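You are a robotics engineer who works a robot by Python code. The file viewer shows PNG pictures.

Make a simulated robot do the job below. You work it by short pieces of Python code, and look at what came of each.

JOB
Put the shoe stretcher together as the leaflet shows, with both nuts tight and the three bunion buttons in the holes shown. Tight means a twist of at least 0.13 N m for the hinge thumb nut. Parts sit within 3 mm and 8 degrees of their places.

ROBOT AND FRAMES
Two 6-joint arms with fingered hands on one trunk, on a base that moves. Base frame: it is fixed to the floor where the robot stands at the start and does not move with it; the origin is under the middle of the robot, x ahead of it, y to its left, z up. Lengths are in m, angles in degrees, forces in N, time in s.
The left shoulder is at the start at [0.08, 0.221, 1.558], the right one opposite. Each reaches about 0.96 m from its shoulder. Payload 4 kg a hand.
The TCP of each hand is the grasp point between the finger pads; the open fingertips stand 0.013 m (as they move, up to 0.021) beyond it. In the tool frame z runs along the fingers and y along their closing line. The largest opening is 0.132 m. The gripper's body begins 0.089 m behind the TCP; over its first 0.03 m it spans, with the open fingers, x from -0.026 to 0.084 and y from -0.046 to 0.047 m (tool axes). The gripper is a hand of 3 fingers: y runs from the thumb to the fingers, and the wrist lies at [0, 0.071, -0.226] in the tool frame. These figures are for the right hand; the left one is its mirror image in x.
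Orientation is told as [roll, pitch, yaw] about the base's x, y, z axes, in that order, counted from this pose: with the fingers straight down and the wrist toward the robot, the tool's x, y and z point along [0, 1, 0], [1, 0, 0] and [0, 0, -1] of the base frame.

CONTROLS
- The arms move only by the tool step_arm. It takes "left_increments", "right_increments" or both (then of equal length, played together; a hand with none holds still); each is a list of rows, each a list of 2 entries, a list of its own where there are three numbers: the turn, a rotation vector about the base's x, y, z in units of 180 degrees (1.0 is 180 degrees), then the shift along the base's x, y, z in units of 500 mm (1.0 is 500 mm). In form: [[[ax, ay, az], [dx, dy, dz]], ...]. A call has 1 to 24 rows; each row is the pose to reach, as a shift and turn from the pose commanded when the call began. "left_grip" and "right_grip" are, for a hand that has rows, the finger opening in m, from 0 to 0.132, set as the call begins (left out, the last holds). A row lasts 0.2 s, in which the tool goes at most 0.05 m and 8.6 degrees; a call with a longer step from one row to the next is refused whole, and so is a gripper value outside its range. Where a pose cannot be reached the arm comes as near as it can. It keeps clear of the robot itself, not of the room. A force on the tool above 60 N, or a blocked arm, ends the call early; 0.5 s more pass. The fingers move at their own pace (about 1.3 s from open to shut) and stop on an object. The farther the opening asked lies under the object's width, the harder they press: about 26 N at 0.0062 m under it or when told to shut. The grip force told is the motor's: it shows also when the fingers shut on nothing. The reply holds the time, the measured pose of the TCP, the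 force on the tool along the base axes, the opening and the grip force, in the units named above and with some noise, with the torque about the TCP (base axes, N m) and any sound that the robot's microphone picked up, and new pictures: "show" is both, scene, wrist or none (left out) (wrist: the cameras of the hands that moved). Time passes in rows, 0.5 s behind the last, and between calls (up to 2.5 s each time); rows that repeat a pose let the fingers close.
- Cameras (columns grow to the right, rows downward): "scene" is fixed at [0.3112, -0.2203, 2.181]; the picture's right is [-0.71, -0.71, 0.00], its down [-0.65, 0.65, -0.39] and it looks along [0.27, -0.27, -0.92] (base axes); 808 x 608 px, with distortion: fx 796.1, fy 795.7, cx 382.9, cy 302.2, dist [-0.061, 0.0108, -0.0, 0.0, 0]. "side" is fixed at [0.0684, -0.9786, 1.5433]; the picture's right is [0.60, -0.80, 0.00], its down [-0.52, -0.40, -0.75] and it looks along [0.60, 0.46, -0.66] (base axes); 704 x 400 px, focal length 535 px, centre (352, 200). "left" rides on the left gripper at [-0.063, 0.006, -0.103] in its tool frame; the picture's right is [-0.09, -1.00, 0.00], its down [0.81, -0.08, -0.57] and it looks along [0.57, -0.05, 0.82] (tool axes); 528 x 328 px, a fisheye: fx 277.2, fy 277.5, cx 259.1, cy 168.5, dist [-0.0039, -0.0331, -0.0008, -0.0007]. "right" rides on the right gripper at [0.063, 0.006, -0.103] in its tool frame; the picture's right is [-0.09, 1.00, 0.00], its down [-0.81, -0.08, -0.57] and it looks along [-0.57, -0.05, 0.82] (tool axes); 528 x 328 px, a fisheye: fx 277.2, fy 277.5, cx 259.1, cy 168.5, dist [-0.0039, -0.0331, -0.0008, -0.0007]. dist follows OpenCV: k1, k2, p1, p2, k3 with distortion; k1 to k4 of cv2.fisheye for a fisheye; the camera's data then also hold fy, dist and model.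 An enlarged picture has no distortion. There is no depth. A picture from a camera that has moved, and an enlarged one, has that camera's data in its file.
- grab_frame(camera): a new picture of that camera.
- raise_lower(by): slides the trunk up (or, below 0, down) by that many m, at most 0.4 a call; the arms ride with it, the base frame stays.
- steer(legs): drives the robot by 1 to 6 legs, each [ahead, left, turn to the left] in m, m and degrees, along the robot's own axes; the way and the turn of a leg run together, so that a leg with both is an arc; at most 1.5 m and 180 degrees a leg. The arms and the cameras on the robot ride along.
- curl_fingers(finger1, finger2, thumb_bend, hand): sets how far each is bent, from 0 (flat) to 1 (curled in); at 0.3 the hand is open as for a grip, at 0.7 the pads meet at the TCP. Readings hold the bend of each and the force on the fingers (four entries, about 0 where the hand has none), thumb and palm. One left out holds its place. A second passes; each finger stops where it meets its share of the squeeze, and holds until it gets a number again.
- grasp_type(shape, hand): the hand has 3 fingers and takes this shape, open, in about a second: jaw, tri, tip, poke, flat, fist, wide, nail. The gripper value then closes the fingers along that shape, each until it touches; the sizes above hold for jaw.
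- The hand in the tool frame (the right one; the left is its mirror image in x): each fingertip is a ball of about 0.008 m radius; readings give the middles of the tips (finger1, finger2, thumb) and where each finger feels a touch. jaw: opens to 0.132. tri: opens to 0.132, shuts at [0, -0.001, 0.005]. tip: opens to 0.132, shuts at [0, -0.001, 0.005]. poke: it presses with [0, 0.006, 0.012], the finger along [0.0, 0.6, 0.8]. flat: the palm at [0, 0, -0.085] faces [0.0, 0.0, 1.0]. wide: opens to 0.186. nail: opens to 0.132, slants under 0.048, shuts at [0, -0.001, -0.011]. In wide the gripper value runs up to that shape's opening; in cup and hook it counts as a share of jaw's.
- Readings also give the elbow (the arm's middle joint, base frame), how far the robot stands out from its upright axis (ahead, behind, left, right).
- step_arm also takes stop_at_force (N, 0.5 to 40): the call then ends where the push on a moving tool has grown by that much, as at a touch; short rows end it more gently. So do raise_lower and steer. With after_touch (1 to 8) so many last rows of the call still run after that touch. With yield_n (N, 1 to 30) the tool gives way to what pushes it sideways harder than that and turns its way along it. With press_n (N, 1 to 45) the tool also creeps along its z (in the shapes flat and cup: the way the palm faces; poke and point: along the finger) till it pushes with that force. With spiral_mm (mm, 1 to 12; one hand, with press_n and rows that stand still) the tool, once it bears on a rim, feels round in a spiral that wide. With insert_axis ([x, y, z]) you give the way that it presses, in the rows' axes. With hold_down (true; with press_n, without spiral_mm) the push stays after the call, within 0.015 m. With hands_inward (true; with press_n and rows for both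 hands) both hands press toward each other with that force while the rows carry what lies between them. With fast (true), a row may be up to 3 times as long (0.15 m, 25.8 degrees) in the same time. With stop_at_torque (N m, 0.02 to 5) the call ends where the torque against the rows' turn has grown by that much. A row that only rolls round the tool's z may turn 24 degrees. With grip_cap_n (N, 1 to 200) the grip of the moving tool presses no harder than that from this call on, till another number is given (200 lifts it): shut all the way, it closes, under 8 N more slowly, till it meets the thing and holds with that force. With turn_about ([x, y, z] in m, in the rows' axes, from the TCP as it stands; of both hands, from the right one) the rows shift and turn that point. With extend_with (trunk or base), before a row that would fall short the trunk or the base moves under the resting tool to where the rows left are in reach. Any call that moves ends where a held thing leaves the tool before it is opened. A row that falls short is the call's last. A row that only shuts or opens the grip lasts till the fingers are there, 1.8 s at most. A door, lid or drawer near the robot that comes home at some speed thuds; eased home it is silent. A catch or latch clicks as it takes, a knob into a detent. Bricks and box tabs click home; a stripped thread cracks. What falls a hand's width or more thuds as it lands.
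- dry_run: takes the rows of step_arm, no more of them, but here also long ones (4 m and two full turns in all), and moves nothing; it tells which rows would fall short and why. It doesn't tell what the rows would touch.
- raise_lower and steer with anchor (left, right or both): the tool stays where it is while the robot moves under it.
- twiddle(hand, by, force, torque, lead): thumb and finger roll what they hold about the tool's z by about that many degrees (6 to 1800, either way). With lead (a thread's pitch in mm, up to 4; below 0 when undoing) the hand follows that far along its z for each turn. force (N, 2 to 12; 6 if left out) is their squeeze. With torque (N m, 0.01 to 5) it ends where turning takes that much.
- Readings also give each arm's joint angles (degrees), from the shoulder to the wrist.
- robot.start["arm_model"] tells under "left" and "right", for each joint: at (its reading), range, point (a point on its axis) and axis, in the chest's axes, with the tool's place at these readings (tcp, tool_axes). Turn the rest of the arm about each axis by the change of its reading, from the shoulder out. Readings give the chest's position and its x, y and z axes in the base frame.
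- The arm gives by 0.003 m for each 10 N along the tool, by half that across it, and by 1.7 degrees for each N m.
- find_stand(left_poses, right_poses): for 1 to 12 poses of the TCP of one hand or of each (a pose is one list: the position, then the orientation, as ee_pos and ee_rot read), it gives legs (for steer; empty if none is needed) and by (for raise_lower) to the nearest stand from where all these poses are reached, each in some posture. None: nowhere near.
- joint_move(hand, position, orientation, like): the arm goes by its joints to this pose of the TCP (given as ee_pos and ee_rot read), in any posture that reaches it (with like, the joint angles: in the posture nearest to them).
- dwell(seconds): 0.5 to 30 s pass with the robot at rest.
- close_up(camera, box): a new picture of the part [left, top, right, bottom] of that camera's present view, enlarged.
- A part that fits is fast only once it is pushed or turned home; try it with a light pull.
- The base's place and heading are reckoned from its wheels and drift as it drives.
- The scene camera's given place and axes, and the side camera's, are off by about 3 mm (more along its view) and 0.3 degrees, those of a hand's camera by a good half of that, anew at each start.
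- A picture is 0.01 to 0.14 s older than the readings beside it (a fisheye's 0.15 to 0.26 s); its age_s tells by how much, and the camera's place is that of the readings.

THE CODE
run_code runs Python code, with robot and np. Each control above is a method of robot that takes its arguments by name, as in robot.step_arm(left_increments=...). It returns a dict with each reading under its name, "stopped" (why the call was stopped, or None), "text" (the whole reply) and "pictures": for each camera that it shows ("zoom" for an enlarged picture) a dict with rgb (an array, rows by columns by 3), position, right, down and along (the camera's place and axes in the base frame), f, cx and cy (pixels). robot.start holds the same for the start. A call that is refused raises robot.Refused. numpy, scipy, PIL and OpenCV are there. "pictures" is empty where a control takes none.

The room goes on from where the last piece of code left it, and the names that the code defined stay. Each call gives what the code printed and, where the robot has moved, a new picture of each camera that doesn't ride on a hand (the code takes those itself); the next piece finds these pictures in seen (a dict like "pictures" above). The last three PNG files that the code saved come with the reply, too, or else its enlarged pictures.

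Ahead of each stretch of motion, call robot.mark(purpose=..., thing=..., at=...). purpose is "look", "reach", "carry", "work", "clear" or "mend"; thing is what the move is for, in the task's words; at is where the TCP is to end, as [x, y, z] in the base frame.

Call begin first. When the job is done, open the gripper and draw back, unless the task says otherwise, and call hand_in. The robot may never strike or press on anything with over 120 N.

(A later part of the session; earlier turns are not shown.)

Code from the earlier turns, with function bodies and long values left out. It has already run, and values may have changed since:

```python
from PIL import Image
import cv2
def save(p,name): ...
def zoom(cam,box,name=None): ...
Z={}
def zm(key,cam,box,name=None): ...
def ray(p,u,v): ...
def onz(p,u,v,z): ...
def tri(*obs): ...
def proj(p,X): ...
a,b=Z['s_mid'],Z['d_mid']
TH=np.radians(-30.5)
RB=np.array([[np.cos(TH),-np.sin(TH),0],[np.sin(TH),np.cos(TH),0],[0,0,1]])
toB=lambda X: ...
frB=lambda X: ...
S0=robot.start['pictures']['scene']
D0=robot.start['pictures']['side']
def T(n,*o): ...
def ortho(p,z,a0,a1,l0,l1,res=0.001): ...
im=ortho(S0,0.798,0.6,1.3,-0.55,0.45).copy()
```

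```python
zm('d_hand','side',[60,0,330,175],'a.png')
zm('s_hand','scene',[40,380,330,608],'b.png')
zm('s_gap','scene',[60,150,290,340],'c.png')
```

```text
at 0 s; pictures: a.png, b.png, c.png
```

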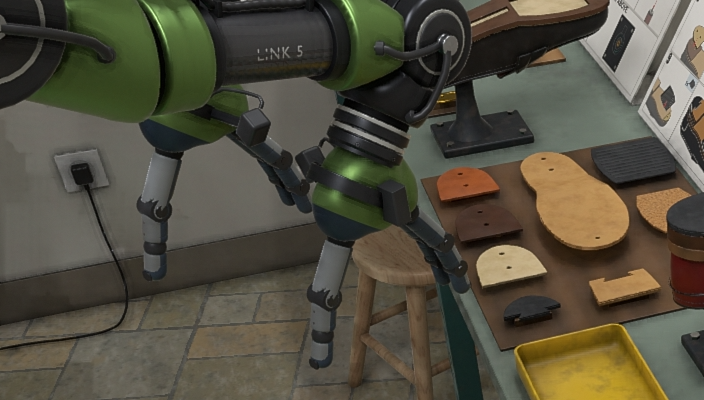

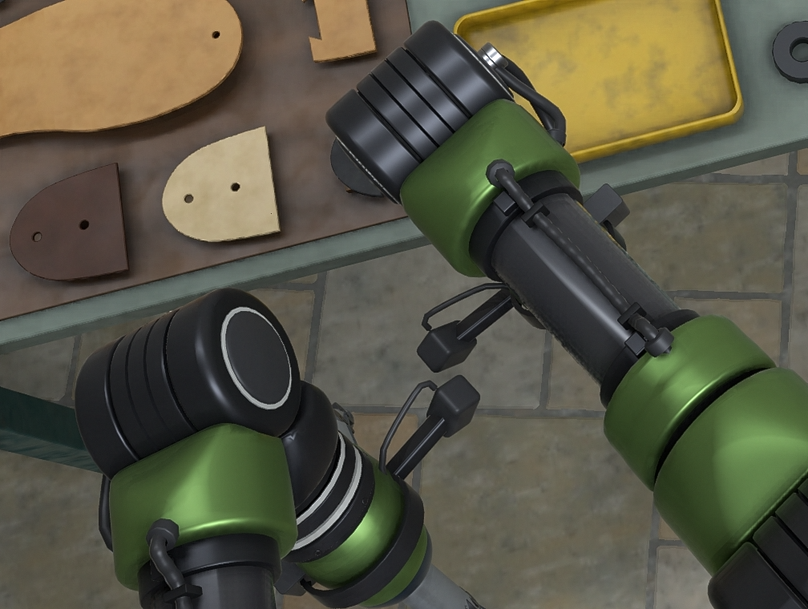

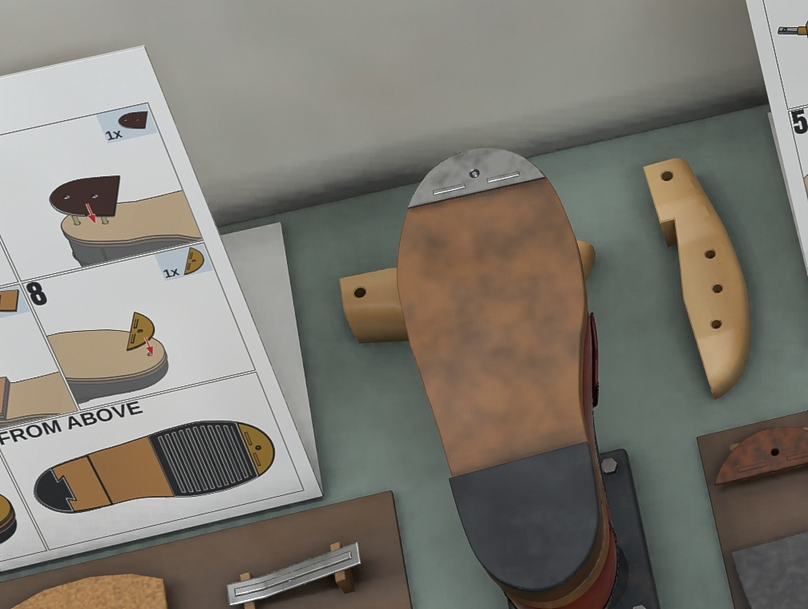

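```python
zm('d_tips','side',[95,85,255,175],'a.png')
zm('r0_a','right',[225,205,400,328],'b.png')
zm('s_ring','scene',[290,350,410,430],'c.png')
from scipy.spatial.transform import Rotation as Rot
R0=np.array([[0,1,0],[1,0,0],[0,0,-1.]])
def Rrpy(rpy): return Rot.from_euler('xyz',rpy,degrees=True).as_matrix()@R0
def rpyR(R): return Rot.from_matrix(R@R0.T).as_euler('xyz',degrees=True)
st=robot.start
for h in ('left','right'):
    P=np.array(st[h+'_ee_pos'])+np.array(st[h+'_fingertips'])@Rrpy(st[h+'_ee_rot']).T
    print(h,P,proj(Z['d_tips'],P))
print({a:b for a,b in Z['r0_a'].items() if a!='rgb'})
```

```text
left [[ 0.6384 -0.0752  0.9818]
 [ 0.6378 -0.052   0.9813]
 [ 0.4891 -0.0635  0.9823]] [[342.8594  17.0528]
 [311.0007   3.9024]
 [ 52.7491 142.9028]]
right [[ 0.6733 -0.2104  0.936 ]
 [ 0.6726 -0.2349  0.9371]
 [ 0.5238 -0.2235  0.9372]] [[608.2612 160.4973]
 [643.306  176.376 ]
 [373.3553 318.9482]]
{'position': array([ 0.6074, -0.1587,  1.0445]), 'right': array([ 0.9959, -0.0909, -0.002 ]), 'down': array([-0.0732, -0.8148,  0.5751]), 'along': array([-0.0538, -0.5726, -0.818 ]), 'f': 664.6, 'cx': 93.1, 'cy': -26.1, 'age_s': 0.166}
at 0 s; pictures: a.png, b.png, c.png
```

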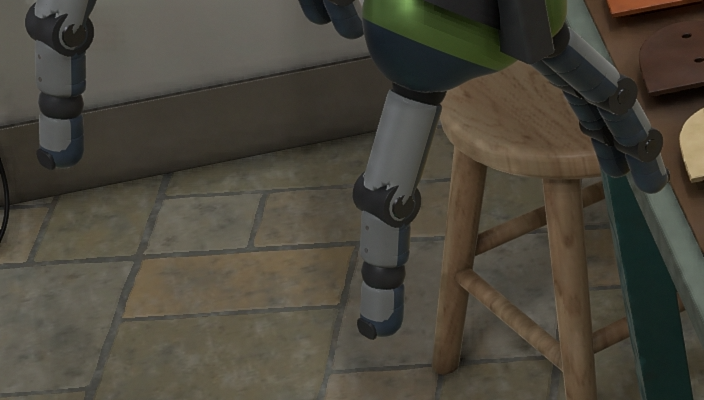

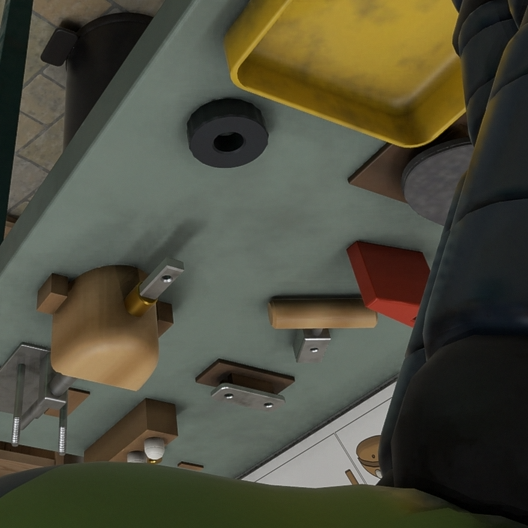

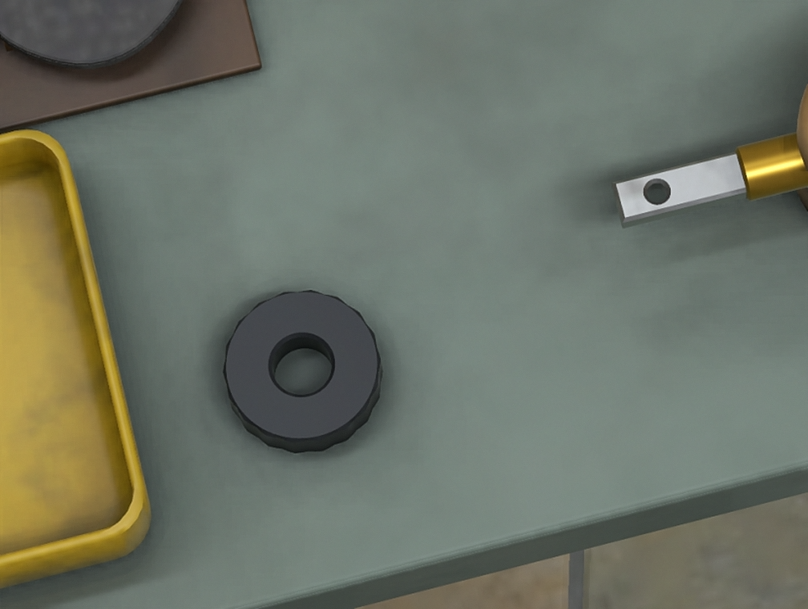

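```python
zm('d_ring','side',[285,190,390,262],'a.png')
zm('s_link','scene',[400,255,490,320],'b.png')
zm('d_link','side',[410,255,500,345],'c.png')
```

```text
at 0 s; pictures: a.png, b.png, c.png
```

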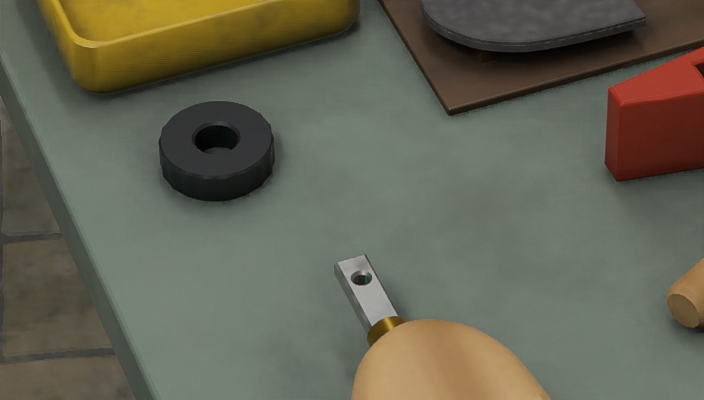

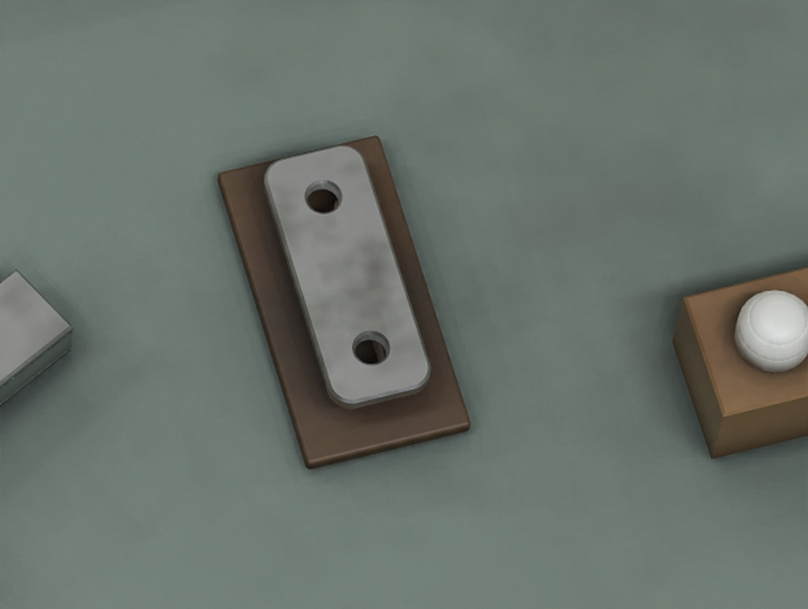

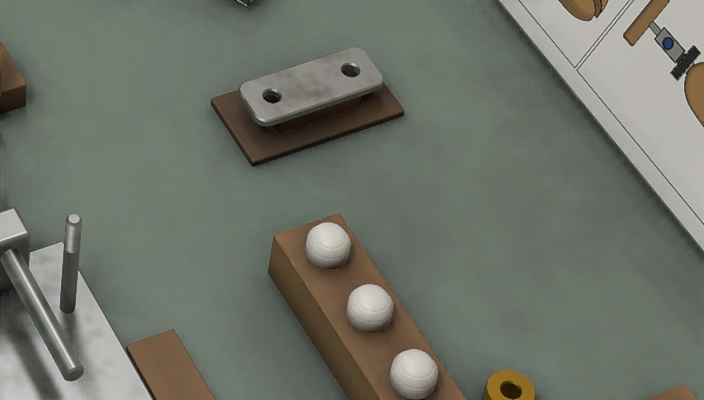

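```python
zm('d_rack','side',[430,295,540,378],'a.png')
zm('r0_b','right',[255,265,335,328],'b.png')
zm('r0_c','right',[375,0,528,170],'c.png')
```

```text
at 0 s; pictures: a.png, b.png, c.png
```

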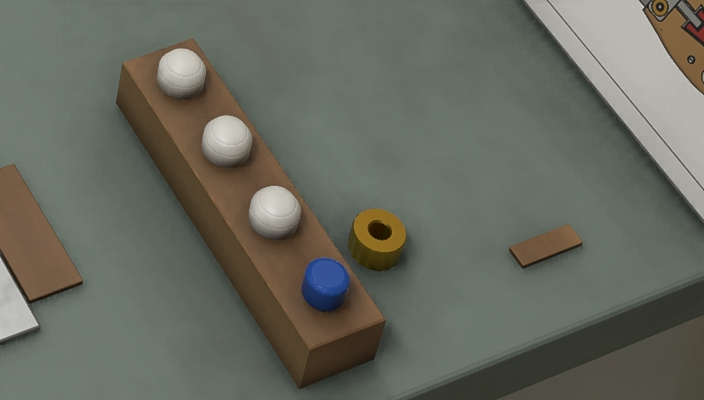

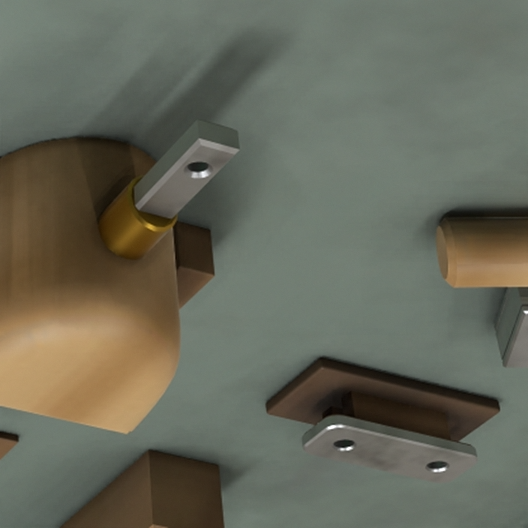

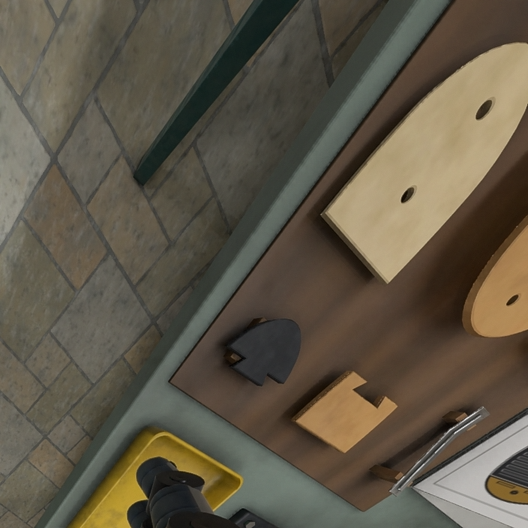

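```python
from scipy.optimize import least_squares
def camof(p):
    pos=np.array(p['position'])
    if np.linalg.norm(pos-np.array(S0['position']))<1e-3: return 'scene'
    if np.linalg.norm(pos-np.array(D0['position']))<1e-3: return 'side'
    return p['cam']
for k in ('r0_a','r0_b','r0_c','start_right'): Z[k]['cam']='right'
Z['start_left']['cam']='left'
Z['S0']=S0;Z['D0']=D0
CAL={c:np.zeros(6) for c in ('scene','side','right','left')}
def corr(p,cal=None):
    c=(cal or CAL)[camof(p)]
    R=np.stack([p['right'],p['down'],p['along']],1).astype(float)
    U,_,Vt=np.linalg.svd(R);R=U@Vt
    q=dict(p); q['position']=np.array(p['position'])+R@c[:3]
    R2=R@Rot.from_rotvec(c[3:]).as_matrix()
    q['right'],q['down'],q['along']=R2.T
    return q
OBS={}
def ob(n,*a):
    for i in range(0,len(a),3): OBS.setdefault(n,[]).append((a[i],a[i+1],a[i+2]))
ob('pl_hf','s_fr',221,279,'d_fr',335,68);ob('pl_hn','s_fr',294,502,'d_fr',185,120);ob('pl_tf','s_fr',657,171,'d_fr',478,320);ob('pl_tn','s_fr',733,392,'d_fr',316,379)
ob('studF','s_fr',373,216,'d_fr',347,43,'r0_a',62,453);ob('studN','s_fr',420,357,'d_fr',250,76,'r0_a',16,443)
ob('pad1','s_fr',591,103,'d_fr',520,274);ob('pad2','s_fr',722,484,'d_fr',246,377)
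ob('nut1','s_mid',104,177,'d_mid',311,58);ob('w_tR','s_mid',274,469,'d_mid',114,97);ob('w_tL','s_mid',227,481,'d_mid',102,80)
ob('w_bR','s_mid',259,272,'d_mid',243,79);ob('w_bL','s_mid',142,300,'d_mid',211,32)
ob('h_hole','s_mid',651,247,'d_mid',340,297,'r0_a',315,350.5)
ob('h_c1','s_mid',697,166,'d_mid',408,317);ob('h_c2','s_mid',749,221,'d_mid',376,346);ob('h_c3','s_mid',625,315,'d_mid',286,290);ob('h_c4','s_mid',573,262,'d_mid',317,262)
ob('A3','s_halfA',382,409,'d_half',352,295);ob('A2','s_halfA',385,334,'d_half',397,291)
ob('screw','s_halfB',375,61,'d_shoe',457,76);ob('shoeR','s_halfB',535,69,'d_shoe',468,103);ob('shoeL','s_halfB',227,138,'d_shoe',418,57)
ob('ring','s_ring',301.5,364.5,'d_ring',217,137,'r0_a',228.5,141)
ob('shank','s_ring',657,191,'d_ring',361,278,'r0_b',198.5,169.5)
ob('mat','s_ring',261,68,'d_ring',450,112,'r0_a',348,181)
ob('linkF','s_link',323.5,197,'d_link',351,70,'r0_b',437.5,466.5);ob('linkN','s_link',371,348,'d_link',272,96,'r0_b',344.5,445.5)
ob('nut2','s_rack',436,293,'d_rack',380,230)
ob('rack1','s_rack',146,432,'d_rack',194,39);ob('rack2','s_rack',180,530,'d_rack',123,64);ob('rack3','s_rack',608,322,'d_rack',385,321);ob('rack4','s_rack',643,420,'d_rack',309,349)
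ob('b1','s_rack',223.5,460,'d_rack',181.5,73);ob('b2','s_rack',340,432,'d_rack',227,140.5);ob('b3','s_rack',456,403.5,'d_rack',274.5,212)
ob('pin','s_rack',575,364,'d_rack',326,275)
KNOWN=[] # (pic,u,v,X,sigma_m)
def tipsW(r,h): return np.array(r[h+'_ee_pos'])+np.array(r[h+'_fingertips'])@Rrpy(r[h+'_ee_rot']).T
KNOWN+= [('d_tips',60,147,tipsW(st,'left')[2],0.0015),('d_tips',381,318,tipsW(st,'right')[2],0.0015),('d_tips',650,175,tipsW(st,'right')[1],0.0015)]
def resray(q,u,v,X):
    o,d=ray(q,u,v); e=X-o; r=np.array(q['right']); e1=np.cross(d,r);e1/=np.linalg.norm(e1); e2=np.cross(d,e1)
    return np.array([e@e1,e@e2])
FLAT=[['pl_hf','pl_hn','pl_tf','pl_tn'],['nut1','nut2'],['rack1','rack2','rack3','rack4']]
def BA(verbose=True):
    global CAL,PT
    cams=list(CAL); names=[n for n in OBS if len(OBS[n])>1]
    x0=np.concatenate([CAL[c] for c in cams]+[tri(*[(corr(Z[k]),u,v) for k,u,v in OBS[n]])[0] for n in names])
    def f(x):
        cal={c:x[6*i:6*i+6] for i,c in enumerate(cams)}; P=dict(zip(names,x[6*len(cams):].reshape(-1,3)))
        Q={}
        def q(k):
            if k not in Q: Q[k]=corr(Z[k],cal)
            return Q[k]
        r=[]
        for c in cams:
            s=[.003,.003,.005]+[np.radians(.3)]*3 if c in('scene','side') else [.0017,.0017,.0025]+[np.radians(.17)]*3
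            r.append(cal[c]/np.array(s))
        for n in names:
            for k,u,v in OBS[n]: r.append(resray(q(k),u,v,P[n])/(0.0004 if camof(Z[k]) in('scene','side') else 0.0008))
        for k,u,v,X,s in KNOWN: r.append(resray(q(k),u,v,X)/s)
        for g in FLAT:
            zz=np.array([P[n][2] for n in g]); r.append((zz-zz.mean())/0.0003)
        return np.concatenate(r)
    s=least_squares(f,x0,x_scale=0.001,loss='soft_l1',f_scale=2)
    CAL={c:s.x[6*i:6*i+6] for i,c in enumerate(cams)}; PT=dict(zip(names,s.x[6*len(cams):].reshape(-1,3)))
    if verbose:
        for c in cams: print(c,CAL[c][:3]*1000,np.degrees(CAL[c][3:]))
        for n in names: print(n,toB(PT[n]),[round(1000*np.linalg.norm(resray(corr(Z[k]),u,v,PT[n])),1) for k,u,v in OBS[n]])
        print([resray(corr(Z[k]),u,v,X)*1000 for k,u,v,X,s_ in KNOWN])
BA()
```

```text
scene [-0.4074 -0.5825 -0.7969] [ 0.1898 -0.0846  0.2643]
side [ 0.4023 -0.2436  1.5407] [ 0.0041 -0.1907 -0.0349]
right [-0.5401 -0.0103 -1.198 ] [ 0.0021 -0.0945  0.0194]
left [0. 0. 0.] [ 0.  0. -0.]
pl_hf [ 0.8287 -0.3075  0.8014] [np.float64(0.1), np.float64(0.1)]
pl_hn [ 0.7697 -0.3078  0.8014] [np.float64(0.2), np.float64(0.3)]
pl_tf [ 0.8285 -0.4188  0.8014] [np.float64(0.0), np.float64(0.0)]
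pl_tn [ 0.7697 -0.4182  0.8015] [np.float64(0.1), np.float64(0.1)]
studF [ 0.8172 -0.3358  0.855 ] [np.float64(0.1), np.float64(0.1), np.float64(0.2)]
studN [ 0.7813 -0.3357  0.8546] [np.float64(0.2), np.float64(0.1), np.float64(0.7)]
pad1 [ 0.8496 -0.4088  0.8018] [np.float64(0.0), np.float64(0.0)]
pad2 [ 0.7488 -0.4085  0.8006] [np.float64(0.3), np.float64(0.3)]
nut1 [ 1.     -0.0899  0.8108] [np.float64(0.1), np.float64(0.2)]
w_tR [ 0.912  -0.1083  0.8376] [np.float64(0.1), np.float64(0.1)]
w_tL [ 0.9122 -0.098   0.8368] [np.float64(0.1), np.float64(0.1)]
w_bR [ 0.9576 -0.1161  0.8369] [np.float64(0.1), np.float64(0.1)]
w_bL [ 0.9577 -0.0901  0.8374] [np.float64(0.2), np.float64(0.2)]
h_hole [ 0.9516 -0.2027  0.8136] [np.float64(0.0), np.float64(0.1), np.float64(0.5)]
h_c1 [ 0.9688 -0.2178  0.8117] [np.float64(0.1), np.float64(0.1)]
h_c2 [ 0.9529 -0.2254  0.8118] [np.float64(0.0), np.float64(0.0)]
h_c3 [ 0.937  -0.1928  0.8134] [np.float64(0.4), np.float64(0.4)]
h_c4 [ 0.9524 -0.1851  0.8133] [np.float64(0.2), np.float64(0.2)]
A3 [1.092  0.0059 0.8272] [np.float64(0.3), np.float64(0.3)]
A2 [1.1157 0.0003 0.8268] [np.float64(0.0), np.float64(0.0)]
screw [1.1411 0.1124 0.9716] [np.float64(0.1), np.float64(0.1)]
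shoeR [1.1293 0.0748 0.9708] [np.float64(0.1), np.float64(0.1)]
shoeL [1.1291 0.1509 0.9711] [np.float64(0.0), np.float64(0.0)]
ring [ 0.782  -0.0433  0.8121] [np.float64(0.1), np.float64(0.1), np.float64(0.5)]
shank [ 0.7992 -0.1452  0.8289] [np.float64(0.2), np.float64(0.2), np.float64(0.3)]
mat [ 0.8695 -0.0521  0.8016] [np.float64(0.4), np.float64(0.4), np.float64(0.2)]
linkF [ 0.967  -0.2842  0.8164] [np.float64(0.1), np.float64(0.2), np.float64(0.3)]
linkN [ 0.931  -0.2841  0.8164] [np.float64(0.1), np.float64(0.1), np.float64(0.2)]
nut2 [ 0.9459 -0.4336  0.8108] [np.float64(0.2), np.float64(0.2)]
rack1 [ 0.9231 -0.3492  0.8224] [np.float64(0.1), np.float64(0.1)]
rack2 [ 0.8955 -0.3493  0.8225] [np.float64(0.3), np.float64(0.3)]
rack3 [ 0.9225 -0.4688  0.8225] [np.float64(0.1), np.float64(0.1)]
rack4 [ 0.895  -0.4684  0.8225] [np.float64(0.1), np.float64(0.1)]
b1 [ 0.9089 -0.3639  0.8281] [np.float64(0.1), np.float64(0.1)]
b2 [ 0.9089 -0.3938  0.8282] [np.float64(0.2), np.float64(0.2)]
b3 [ 0.9089 -0.4238  0.828 ] [np.float64(0.1), np.float64(0.1)]
pin [ 0.9088 -0.4534  0.8344] [np.float64(0.2), np.float64(0.2)]
[array([-1.7699, -0.0814]), array([0.4636, 0.4134]), array([ 0.6767, -0.0457])]
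at 0 s; pictures: none, as the robot has not moved
```

```python
def oz(k,u,v,z): return toB(onz(corr(Z[k]),u,v,z))
def pr(k,X): return proj(corr(Z[k]),frB(np.atleast_2d(X)))
def tr(*a):
    X,e=tri(*[(corr(Z[a[i]]),a[i+1],a[i+2]) for i in range(0,len(a),3)]); return toB(X),e
zm('s_A','scene',[235,192,300,277],'a.png')
zm('d_B','side',[405,95,470,180],'b.png')
zm('d_shoe2','side',[385,55,465,135],'c.png')
print('shoe outline z=.97')
for p in [(375,4),(300,30),(227,138),(203,280),(215,400),(287,608),(470,22),(535,69),(600,210),(622,340),(612,608)]: print(oz('s_halfB',*p,0.969))
print('other leaflet', oz('s_gap',322,498,0.80),oz('s_gap',144,45,1.064),oz('s_gap',282,224,0.80))
print('own leaflet', oz('s_halfA',630,520,0.80),tr('S0',277,123,'D0',516,65),tr('S0',512,74,'D0',698,199))
print('table back', oz('s_gap',230,225,0.80),oz('s_gap',760,105,0.80))
```

```text
shoe outline z=.97
[1.1586 0.1101 0.969 ]
[1.156  0.1292 0.969 ]
[1.1304 0.1512 0.969 ]
[1.0931 0.1629 0.969 ]
[1.0602 0.165  0.969 ]
[1.0015 0.157  0.969 ]
[1.1475 0.0882 0.969 ]
[1.1303 0.075  0.969 ]
[1.0876 0.0666 0.969 ]
[1.0513 0.0678 0.969 ]
[0.982  0.0828 0.969 ]
other leaflet [1.0527 0.2563 0.8   ] [1.2024 0.255  1.064 ] [1.2434 0.2544 0.8   ]
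own leaflet [ 1.054  -0.0547  0.8   ] (array([ 1.1997, -0.0568,  1.0661]), [0.96, 0.96]) (array([ 1.2   , -0.4751,  1.0634]), [0.04, 0.04])
table back [1.2509 0.2858 0.8   ] [ 1.2518 -0.0515  0.8   ]
at 0 s; pictures: a.png, b.png, c.png
```

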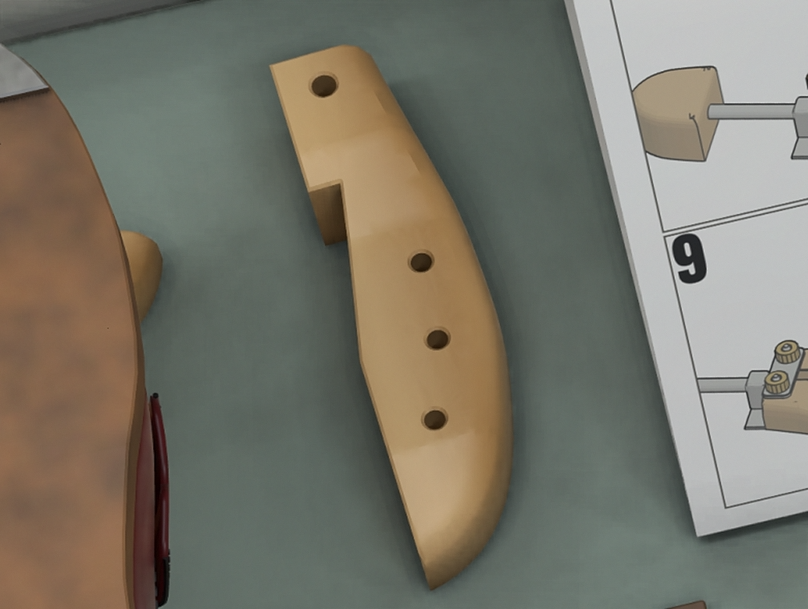

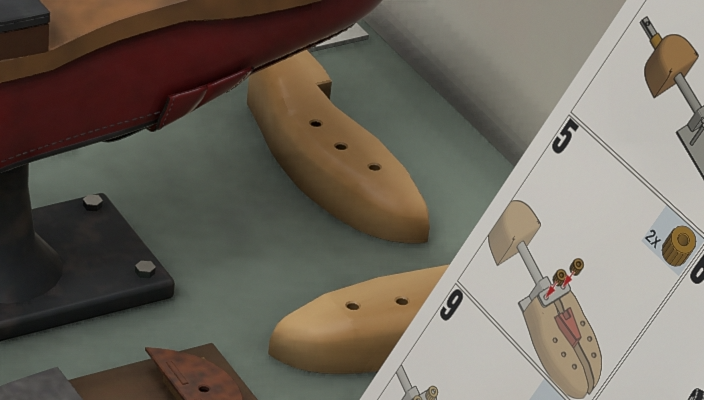

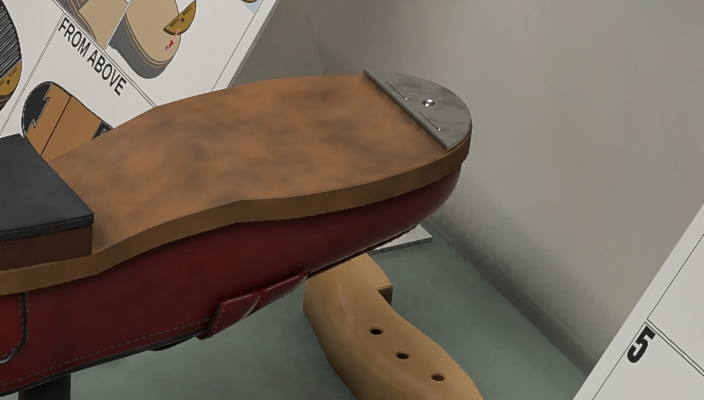

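```python
ZT=0.7995
pb=oz('s_A',327,245,ZT); print('notch bottom',pb)
for z in (0.830,0.833,0.836,0.839): print(z,'notch top',oz('s_A',307,187,z),'hinge',oz('s_A',324,85,z),'corner',oz('s_A',270,65,z),'outer',oz('s_A',350,45,z),'notch in',oz('s_A',342,180,z))
for n,p in [('h1',(421,261)),('h2',(437,339)),('h3',(435,419)),('wedge end',(360,355))]: print(n,oz('s_A',*p,0.827))
print('tip',oz('s_A',431,589,ZT),oz('s_A',425,570,0.812))
for p in [(470,555),(500,510),(513,440),(508,360),(490,285),(460,210)]: print('out',oz('s_A',*p,0.81),oz('s_A',*p,0.82))
print('B holes',[oz('d_B',*p,0.827) for p in [(316,123),(341,146),(375,167)]])
print('B tip',oz('d_B',428,242,ZT),'notch',oz('d_B',332,81,0.8355),oz('d_B',317,86,0.8355))
print('B hinge',oz('s_halfB',119,327,0.8355),'corner',oz('s_halfB',74,297,0.8355),'outer bottom',oz('s_halfB',118,441,ZT),oz('s_halfB',228,436,ZT))
print('B inner',oz('s_halfB',200,273,0.8345))
```

```text
notch bottom [1.1667 0.0245 0.7995]
0.83 notch top [1.1682 0.0251 0.83  ] hinge [1.1981 0.0145 0.83  ] corner [1.208  0.0276 0.83  ] outer [1.2086 0.0052 0.83  ] notch in [1.1679 0.0155 0.83  ]
0.833 notch top [1.1664 0.025  0.833 ] hinge [1.1963 0.0144 0.833 ] corner [1.2062 0.0275 0.833 ] outer [1.2068 0.0052 0.833 ] notch in [1.1661 0.0154 0.833 ]
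0.836 notch top [1.1647 0.0248 0.836 ] hinge [1.1945 0.0143 0.836 ] corner [1.2043 0.0273 0.836 ] outer [1.2049 0.0051 0.836 ] notch in [1.1644 0.0153 0.836 ]
0.839 notch top [1.1629 0.0247 0.839 ] hinge [1.1927 0.0142 0.839 ] corner [1.2025 0.0272 0.839 ] outer [1.2031 0.005  0.839 ] notch in [1.1627 0.0152 0.839 ]
h1 [ 1.1398 -0.0002  0.827 ]
h2 [1.1155 0.0004 0.827 ]
h3 [1.0922 0.0057 0.827 ]
wedge end [1.1161 0.0213 0.827 ]
tip [1.057  0.0176 0.7995] [1.0567 0.0176 0.812 ]
out [1.059  0.0052 0.81  ] [1.054  0.0049 0.82  ]
out [ 1.07   -0.0053  0.81  ] [ 1.065  -0.0055  0.82  ]
out [ 1.0896 -0.0129  0.81  ] [ 1.0844 -0.0131  0.82  ]
out [ 1.1136 -0.0166  0.81  ] [ 1.1083 -0.0167  0.82  ]
out [ 1.1373 -0.0165  0.81  ] [ 1.1318 -0.0166  0.82  ]
out [ 1.1621 -0.0133  0.81  ] [ 1.1564 -0.0134  0.82  ]
B holes [array([1.1519, 0.1526, 0.827 ]), array([1.1535, 0.1286, 0.827 ]), array([1.1601, 0.105 , 0.827 ])]
B tip [1.1745 0.0703 0.7995] notch [1.172  0.1737 0.8355] [1.1624 0.1724 0.8355]
B hinge [1.1632 0.2082 0.8355] corner [1.1752 0.2185 0.8355] outer bottom [1.1495 0.2199 0.7995] [1.1434 0.1907 0.7995]
B inner [1.1744 0.1849 0.8345]
at 0 s; pictures: none, as the robot has not moved
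```

```python
zm('d_hand2','side',[150,0,260,110],'c.png')
Rr=Rrpy(st['right_ee_rot']);Pr=np.array(st['right_ee_pos'])
Rl=Rrpy(st['left_ee_rot']);Pl=np.array(st['left_ee_pos'])
X,e=tri((corr(Z['s_hand']),606,207),(corr(Z['d_hand']),398,203)); print('box',(X-Pr)@Rr,e)
X,e=tri((corr(Z['s_hand']),444,347),(corr(Z['d_hand']),310,160)); print('cam',(X-Pr)@Rr,e)
X,e=tri((corr(Z['s_hand']),453,404),(corr(Z['d_hand']),252,127)); print('Lcam',(X-Pl)@Rl,e)
ax=np.array([0,-0.6383,0.7698]);W=np.array([0,0.0707,-0.226])
def circ(im,p,X,r,col=(255,0,0)):
    uv=proj(p,X)[0]; d=(X-p['position'])@p['along']; cv2.circle(im,(int(uv[0]),int(uv[1])),int(r*p['f']/d),col,1)
for k,n in (('d_hand','a.png'),('s_hand','b.png')):
    p=corr(Z[k]);im=p['rgb'].copy()
    for R_,P_,s in ((Rr,Pr,1),(Rl,Pl,-1)):
        for t,r_ in ((0,0.05),(0.07,0.035),(0.14,0.045)): circ(im,p,P_+R_@(W+ax*t),r_)
        circ(im,p,P_+R_@np.array([s*.063,.006,-.103]),.015,(0,255,255))
    save(im,n)
```

```text
box [-0.0366  0.0034 -0.117 ] [0.49, 0.49]
cam [ 0.0738  0.0073 -0.1186] [0.62, 0.62]
Lcam [-0.0727  0.0063 -0.1139] [1.23, 1.23]
at 0 s; pictures: c.png, a.png, b.png
```

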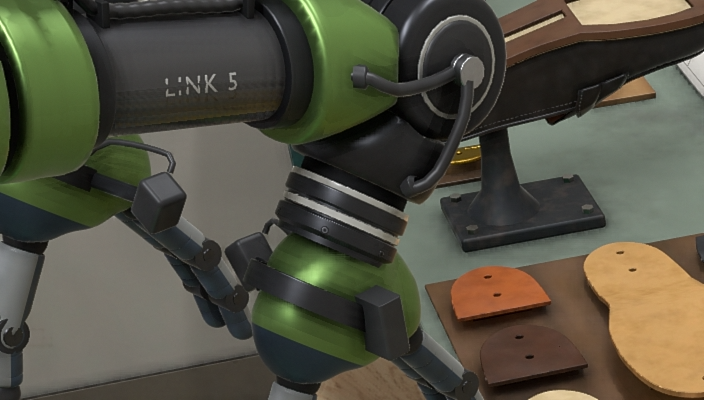

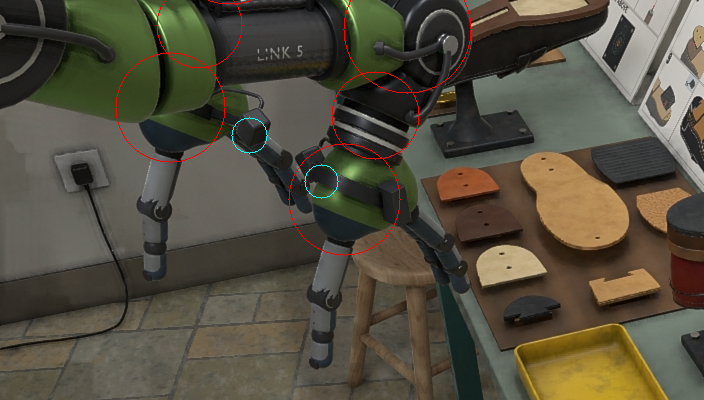

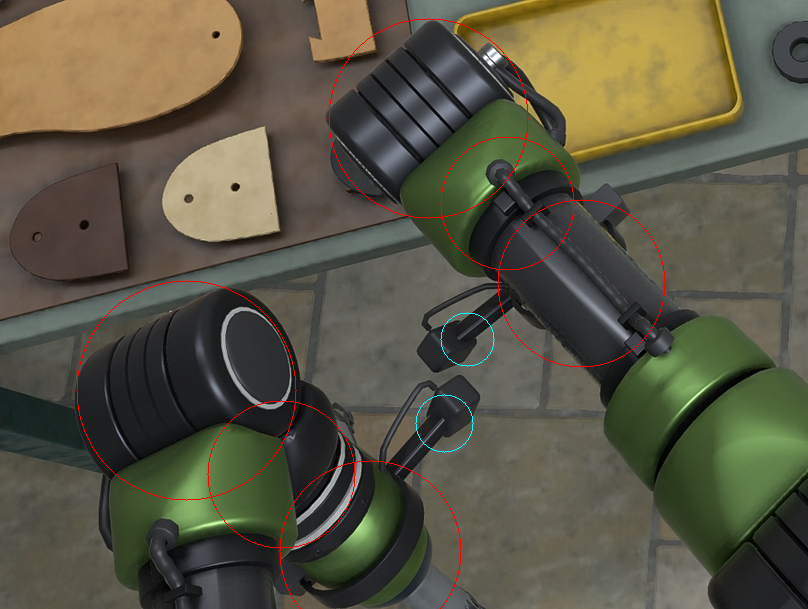

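```python
print('wall base',oz('S0',610,254,0),oz('S0',700,232,0))
print('switch',oz('S0',193,16,1.2),oz('S0',250,6,1.2))
def onplane(k,u,v,axis,val):
    o,d=ray(corr(Z[k]),u,v); o=toB(o);d=toB(d); return o+d*(val-o[axis])/d[axis]
print('shoe underside',[onplane('d_shoe2',*p,1,0.10) for p in [(458,190),(430,215),(380,243),(310,278),(210,340),(100,372)]])
zm('s_wall','scene',[520,180,740,340],'a.png')
AM=robot.start['arm_model']
JI=[0,1,3,4,5,6]
def fk(h,q,full=False):
    m=AM[h]; R=np.eye(3);t=np.zeros(3); pts=[];axs=[]
    for n,i in enumerate(JI):
        p=R@np.array(m['point'][i])+t; ax=R@np.array(m['axis'][i]); ax/=np.linalg.norm(ax)
        pts.append(p);axs.append(ax)
        Ri=cv2.Rodrigues(ax*np.radians(q[n]-m['at'][i]))[0]
        R=Ri@R; t=Ri@(t-p)+p
    P=R@np.array(m['tcp'])+t; Rt=R@np.array(m['tool_axes']).T
    return (P,Rt,np.array(pts),np.array(axs)) if full else (P,Rt)
LIM={h:np.array([AM[h]['range'][i] for i in JI]) for h in AM}
def ik1(h,P,R,q0,it=40):
    q=np.array(q0,float)
    for _ in range(it):
        p,r,pts,axs=fk(h,q,True)
        e=np.concatenate([P-p,0.3*Rot.from_matrix(R@r.T).as_rotvec()])
        if np.linalg.norm(e)<1e-4: return q
        J=np.concatenate([np.cross(axs,p-pts),0.3*axs],1).T
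        dq=J.T@np.linalg.solve(J@J.T+1e-5*np.eye(6),e)
        dq=np.degrees(dq); m=np.abs(dq).max()
        q+=dq*min(1,25/m)
    return None
def wrap(x): return (x+180)%360-180
def margin(h,q): return float(np.minimum(q-LIM[h][:,0],LIM[h][:,1]-q).min())
def ikall(h,P,R):
    "chest-frame pose -> both wrist branches (elbow down branch as at start)"
    W_=P+R@np.array([0,0.0707,-0.226]); sh=np.array(AM[h]['point'][1]); az=np.degrees(np.arctan2(W_[1]-sh[1],W_[0]-sh[0]))
    j1=az if h=='left' else -az
    for seed in ([j1,20,70,0,-60,0],[j1,20,70,90,-60,90],[j1,20,70,-90,-60,-90],[j1,20,70,90,60,-90]):
        q=ik1(h,P,R,seed)
        if q is not None:
            q=wrap(q); q2=q.copy(); q2[3]=wrap(q[3]+180);q2[4]=-q[4];q2[5]=wrap(q[5]+180)
            return [q,q2]
    return []
for h in AM:
    q=[st[h+'_joint angles'][i] for i in JI]; P,R=fk(h,q); print(h,P,ikall(h,P,R))
P,R,pts,axs=fk('right',[0,0,0,0,0,0],True);print(pts,P)
```

```text
wall base [ 1.252  -0.9717  0.    ] [ 1.2525 -1.2741  0.    ]
switch [1.3411 0.0351 1.2   ] [ 1.3374 -0.0572  1.2   ]
shoe underside [array([1.1539, 0.1   , 0.9322]), array([1.1407, 0.1   , 0.9223]), array([1.1162, 0.1   , 0.9134]), array([1.0817, 0.1   , 0.9032]), array([1.0332, 0.1   , 0.8823]), array([0.9792, 0.1   , 0.8788])]
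left [ 0.5571 -0.0624 -0.5679] [array([ -27.3   ,   45.0984,   33.2033,   18.7002, -113.7015,   29.4005]), array([ -27.3   ,   45.0984,   33.2033, -161.2998,  113.7015, -150.5995])]
right [ 0.5942 -0.2201 -0.6109] [array([  -0.    ,   38.7995,   37.301 ,   -0.    , -115.9005,   -0.    ]), array([ -0.    ,  38.7995,  37.301 , 180.    , 115.9005, 180.    ])]
[[ 0.0742 -0.2194  0.1042]
 [ 0.0745 -0.2195  0.0006]
 [ 0.1138 -0.2199 -0.3743]
 [ 0.0762 -0.2199 -0.4838]
 [ 0.0771 -0.2202 -0.7164]
 [ 0.0773 -0.2202 -0.7865]] [ 0.1687 -0.2203 -0.9344]
at 0 s; pictures: a.png
```

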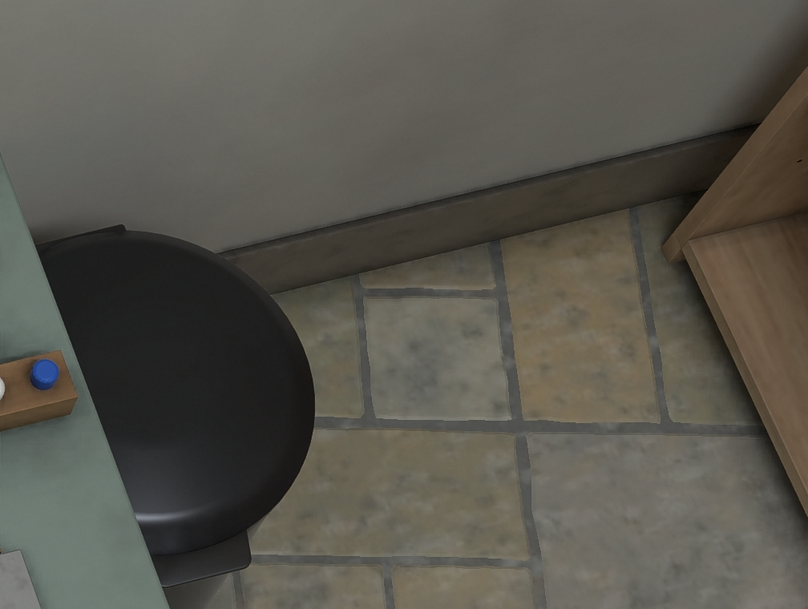

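```python
def rx(t): t=np.radians(t);c,s=np.cos(t),np.sin(t); return np.array([[1,0,0],[0,c,-s],[0,s,c]])
def ry(t): t=np.radians(t);c,s=np.cos(t),np.sin(t); return np.array([[c,0,s],[0,1,0],[-s,0,c]])
def rz(t): t=np.radians(t);c,s=np.cos(t),np.sin(t); return np.array([[c,-s,0],[s,c,0],[0,0,1]])
TILT=ry(0.2)@rx(0.046)   # model's small lean, taken out again by the chest axes
Z0={}
for h in AM:
    P,R,pts,axs=fk(h,[0]*6,True); Z0[h]=(P,R,pts,axs)
    print(h,axs.round(3),pts[4],(pts[4]-P)@R)
CH0=np.array(st['chest axes']).T
print(CH0@Z0['right'][3][0])
```

```text
left [[-0.003  0.001  1.   ]
 [ 0.    -1.     0.001]
 [ 0.    -1.     0.001]
 [-0.004  0.001  1.   ]
 [ 0.    -1.     0.001]
 [-0.004  0.001  1.   ]] [ 0.0771  0.2215 -0.7168] [ 0.      0.0707 -0.2256]
right [[ 0.003 -0.001 -1.   ]
 [ 0.    -1.     0.001]
 [-0.    -1.     0.001]
 [ 0.004 -0.001 -1.   ]
 [ 0.    -1.     0.001]
 [ 0.004 -0.001 -1.   ]] [ 0.0771 -0.2202 -0.7164] [-0.      0.0707 -0.2256]
[ 0. -0. -1.]
at 0 s; pictures: none, as the robot has not moved
```

```python
GEO={}
for h in AM:
    P,R,pts,axs=Z0[h]; pts=pts@CH0.T
    GEO[h]=dict(sh=pts[1],u=(pts[2]-pts[1])[[0,2]],f=(pts[4]-pts[2])[[0,2]],R0=CH0@R,s=1 if h=='left' else -1)
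WT=np.array([0,0.0707,-0.2256])
def ika(h,P,R,stand):
    "P,R in bench frame; stand=(a,l,heading,chest z). returns list of (q, elbow, wrist, shoulder)"
    g=GEO[h]; Rb=rz(stand[2]); C=np.array([stand[0],stand[1],stand[3]])+Rb@np.array([0.0046,0,0])
    sh=C+Rb@g['sh']; Wb=P+R@WT; w=Rb.T@(Wb-sh)
    az=np.degrees(np.arctan2(w[1],w[0])); r=np.hypot(w[0],w[1]); d=np.hypot(r,w[2])
    L1=np.linalg.norm(g['u']);L2=np.linalg.norm(g['f'])
    if d>L1+L2-1e-3 or d<0.1: return []
    o1=np.degrees(np.arctan2(g['u'][0],-g['u'][1]));o2=np.degrees(np.arctan2(g['f'][0],-g['f'][1]))
    th=np.degrees(np.arctan2(r,-w[2])); A1=np.degrees(np.arccos((L1*L1+d*d-L2*L2)/(2*L1*d))); A2=np.degrees(np.arccos((L2*L2+d*d-L1*L1)/(2*L2*d)))
    q2=th-A1-o1; q24=th+A2-o2; q4=q24-q2
    Rf=Rb@rz(az)@ry(-q24); M=Rf.T@R@g['R0'].T   # = rz(s q5) ry(-q6) rz(s q7)
    b=np.degrees(np.arccos(np.clip(M[2,2],-1,1))); al=np.degrees(np.arctan2(M[1,2],M[0,2])); ga=np.degrees(np.arctan2(M[2,1],-M[2,0]))
    s=g['s']; el=sh+Rb@rz(az)@ry(-q2)@np.array([g['u'][0],0,g['u'][1]])
    return [(np.array([s*az,q2,q4,wrap(s*al),-b,wrap(s*ga)]),el,Wb,sh),(np.array([s*az,q2,q4,wrap(s*(al+180)),b,wrap(s*(ga+180))]),el,Wb,sh)]
def poseB(r,h): return toB(r[h+'_ee_pos']),RB.T@Rrpy(r[h+'_ee_rot'])
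for h in AM: print(h,ika(h,*poseB(st,h),(0,0,30.5,1.558))[0][:2],toB(st[h+'_elbow']))
# room model (bench frame)
SHOE=np.array([[1.159,0.110],[1.156,0.130],[1.145,0.143],[1.130,0.152],[1.093,0.164],[1.06,0.166],[1.0,0.158],[0.95,0.153],[0.91,0.15],[0.895,0.12],[0.91,0.087],[0.98,0.08],[1.05,0.066],[1.088,0.066],[1.13,0.074],[1.148,0.087]])
def sd_poly(P,V):
    d=np.full(len(P),1e9);ins=np.zeros(len(P),bool)
    for i in range(len(V)):
        a,b=V[i],V[(i+1)%len(V)];e=b-a;w=P-a;t=np.clip(w@e/(e@e),0,1);d=np.minimum(d,np.linalg.norm(w-t[:,None]*e,axis=1))
        ins^=((a[1]>P[:,1])!=(b[1]>P[:,1]))&(P[:,0]<a[0]+(P[:,1]-a[1])*e[0]/(e[1] if e[1] else 1e-12))
    return np.where(ins,-d,d)
def comb(d1,d2): return np.where((d1>0)&(d2>0),np.hypot(d1,d2),np.maximum(d1,d2))
def sd_box(P,lo,hi):
    d=np.maximum(np.array(lo)-P,P-np.array(hi)); return np.linalg.norm(np.maximum(d,0),axis=1)+np.minimum(d.max(1),0)
LEAF=np.array([[1.051,0.7995],[1.200,1.067],[1.206,1.064],[1.25,0.7995]])
def env(P):
    zb=np.interp(P[:,0],[0.98,1.033,1.08,1.14,1.16],[0.875,0.88,0.90,0.92,0.935])
    dl=sd_poly(P[:,[0,2]],LEAF)
    return {'shoe':comb(sd_poly(P[:,:2],SHOE),np.maximum(P[:,2]-0.974,zb-P[:,2])),
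     'stand':np.minimum(sd_box(P,[0.91,0.073,0.79],[1.035,0.16,0.81]),sd_box(P,[0.93,0.095,0.79],[0.98,0.14,0.9])),
     'leaf':comb(dl,np.maximum(P[:,1]+0.054,-0.478-P[:,1])),'leaf2':comb(dl,np.maximum(0.254-P[:,1],P[:,1]-0.68)),
     'wall':1.258-P[:,0],'table':sd_box(P,[0.717,-0.482,0.76],[1.25,1.2,0.7995]),'switch':sd_box(P,[1.24,-0.06,1.2],[1.3,0.06,1.34])}
def handspheres(h,w):
    s=1 if h=='right' else -1; S=[]
    axv=np.array([0,-0.6383,0.7698])
    S+=[(*WT,0.052),(*(WT+axv*0.045),0.037),(*(WT+axv*0.075),0.035)]
    for y in (-0.02,0,0.02): S.append((0,y,-0.115,0.029))
    S+=[(0,0.01,-0.135,0.032),(s*0.072,0.007,-0.114,0.018),(s*0.048,0.005,-0.118,0.010),(s*0.05,0.02,-0.135,0.012),(-s*0.037,0.003,-0.117,0.018)]
    yt=w/2+0.008; yk=0.030+0.45*yt+0.002
    for x,sg in ((0.012,1),(-0.012,1),(0,-1)):
        A=np.array([x,sg*0.03,-0.098]);K=np.array([x,sg*yk,-0.045]);T_=np.array([x,sg*yt,0.005])
        for t in (0.33,0.66,1): S.append((*(A+(K-A)*t),0.013))
        for t in (0.33,0.66): S.append((*(K+(T_-K)*t),0.010))
        S.append((*T_,0.008))
    return np.array(S)
def clear(h,P,R,w,sol=None,extra=None,skip=()):
    S=handspheres(h,w); X=P+S[:,:3]@R.T; rad=S[:,3]
    if sol is not None:
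        q,el,Wb,sh=sol; t=np.linspace(0,1,8)[:,None]
        X=np.vstack([X,el+(Wb-el)*t,sh+(el-sh)*t]); rad=np.concatenate([rad,np.linspace(0.065,0.048,8),np.full(8,0.07)])
    E=env(X)
    if extra: E.update(extra(X))
    best=(9,None,None)
    for k,d in E.items():
        if k in skip: continue
        d=d-rad;i=d.argmin()
        if d[i]<best[0]: best=(round(float(d[i]),4),k,int(i))
    return best
def Rb_(yaw,lean=0,pitch=0):
    "yaw of hand about z; lean>0: palm moves to +l ; pitch>0: palm moves to +a"
    return rx(-lean)@ry(pitch)@rz(yaw)@R0
res=[]
for h in AM:
  for yaw in (0,180):
    for l in (0.10,0.11,0.12,0.13,0.155,0.165,0.18,0.195,0.205):
      for lean in range(-50,41,5):
        for pitch in (-15,-10,-5,0,5,10,15):
            a_=np.interp(l,[0.1,0.13,0.155,0.17,0.18,0.21],[1.159,1.156,1.151,1.151,1.158,1.161]);P=np.array([a_,l,0.82]);R=Rb_(yaw,lean,pitch)
            c=clear(h,P,R,0.052,skip=('table',))
            if c[0]>0.002: res.append((c,h,yaw,l,lean,pitch))
res.sort(key=lambda x:-x[0][0])
for x in res[:25]: print(x)
print([x for x in res if x[3]>0.14][:25])
```

```text
left (array([ -27.199 ,   47.8925,   27.5443,   18.4132, -111.2434,   28.3234]), array([0.2587, 0.249 , 1.3349])) [0.2474 0.2472 1.3212]
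right (array([   0.3011,   40.4327,   33.7601,   -0.2947, -114.1943,   -0.2819]), array([ 0.4148, -0.0121,  1.2973])) [ 0.4094 -0.0133  1.2888]
((0.009, 'shoe', 17), 'right', 180, 0.1, -25, 15)
((0.0082, 'shoe', 9), 'right', 180, 0.205, -10, 15)
((0.0079, 'shoe', 10), 'right', 180, 0.1, -45, -15)
((0.0078, 'shoe', 10), 'right', 180, 0.1, -40, -5)
((0.0074, 'shoe', 9), 'right', 180, 0.195, -5, 15)
((0.0072, 'leaf', 2), 'right', 180, 0.11, -50, -10)
((0.0069, 'shoe', 10), 'right', 180, 0.11, -45, -5)
((0.0068, 'shoe', 10), 'right', 180, 0.11, -50, -15)
((0.0066, 'leaf', 7), 'right', 180, 0.1, -45, -10)
((0.006, 'shoe', 10), 'right', 180, 0.1, -35, 0)
((0.006, 'shoe', 2), 'right', 180, 0.205, -15, 15)
((0.0059, 'shoe', 17), 'right', 180, 0.11, -30, 10)
((0.0059, 'shoe', 5), 'right', 180, 0.12, -30, 15)
((0.0058, 'shoe', 9), 'right', 180, 0.195, -10, 15)
((0.0057, 'shoe', 7), 'left', 180, 0.1, -25, 15)
((0.0057, 'shoe', 2), 'right', 180, 0.18, -45, 15)
((0.0056, 'shoe', 5), 'left', 180, 0.11, -25, 15)
((0.0056, 'leaf', 2), 'right', 180, 0.1, -50, -15)
((0.0056, 'shoe', 5), 'right', 180, 0.11, -25, 15)
((0.0054, 'shoe', 17), 'left', 180, 0.1, -20, 15)
((0.0054, 'shoe', 17), 'right', 180, 0.1, -20, 15)
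((0.0054, 'shoe', 10), 'right', 180, 0.11, -40, 0)
((0.0049, 'shoe', 7), 'left', 180, 0.12, -30, 15)
((0.0047, 'shoe', 10), 'right', 180, 0.12, -45, 0)
((0.0047, 'shoe', 7), 'right', 180, 0.18, 5, 15)
[((0.0082, 'shoe', 9), 'right', 180, 0.205, -10, 15), ((0.0074, 'shoe', 9), 'right', 180, 0.195, -5, 15), ((0.006, 'shoe', 2), 'right', 180, 0.205, -15, 15), ((0.0058, 'shoe', 9), 'right', 180, 0.195, -10, 15), ((0.0057, 'shoe', 2), 'right', 180, 0.18, -45, 15), ((0.0047, 'shoe', 7), 'right', 180, 0.18, 5, 15), ((0.0045, 'shoe', 2), 'left', 180, 0.195, -50, 15), ((0.0045, 'shoe', 2), 'right', 180, 0.195, -50, 15), ((0.0041, 'shoe', 7), 'right', 180, 0.18, 0, 15), ((0.0041, 'leaf2', 10), 'right', 180, 0.205, -5, 15), ((0.004, 'leaf2', 10), 'right', 180, 0.195, 0, 15), ((0.0039, 'shoe', 9), 'left', 180, 0.18, -45, 15), ((0.0037, 'shoe', 9), 'right', 180, 0.18, -5, 15), ((0.0029, 'shoe', 10), 'right', 180, 0.18, -50, 10)]
at 0 s; pictures: none, as the robot has not moved
```

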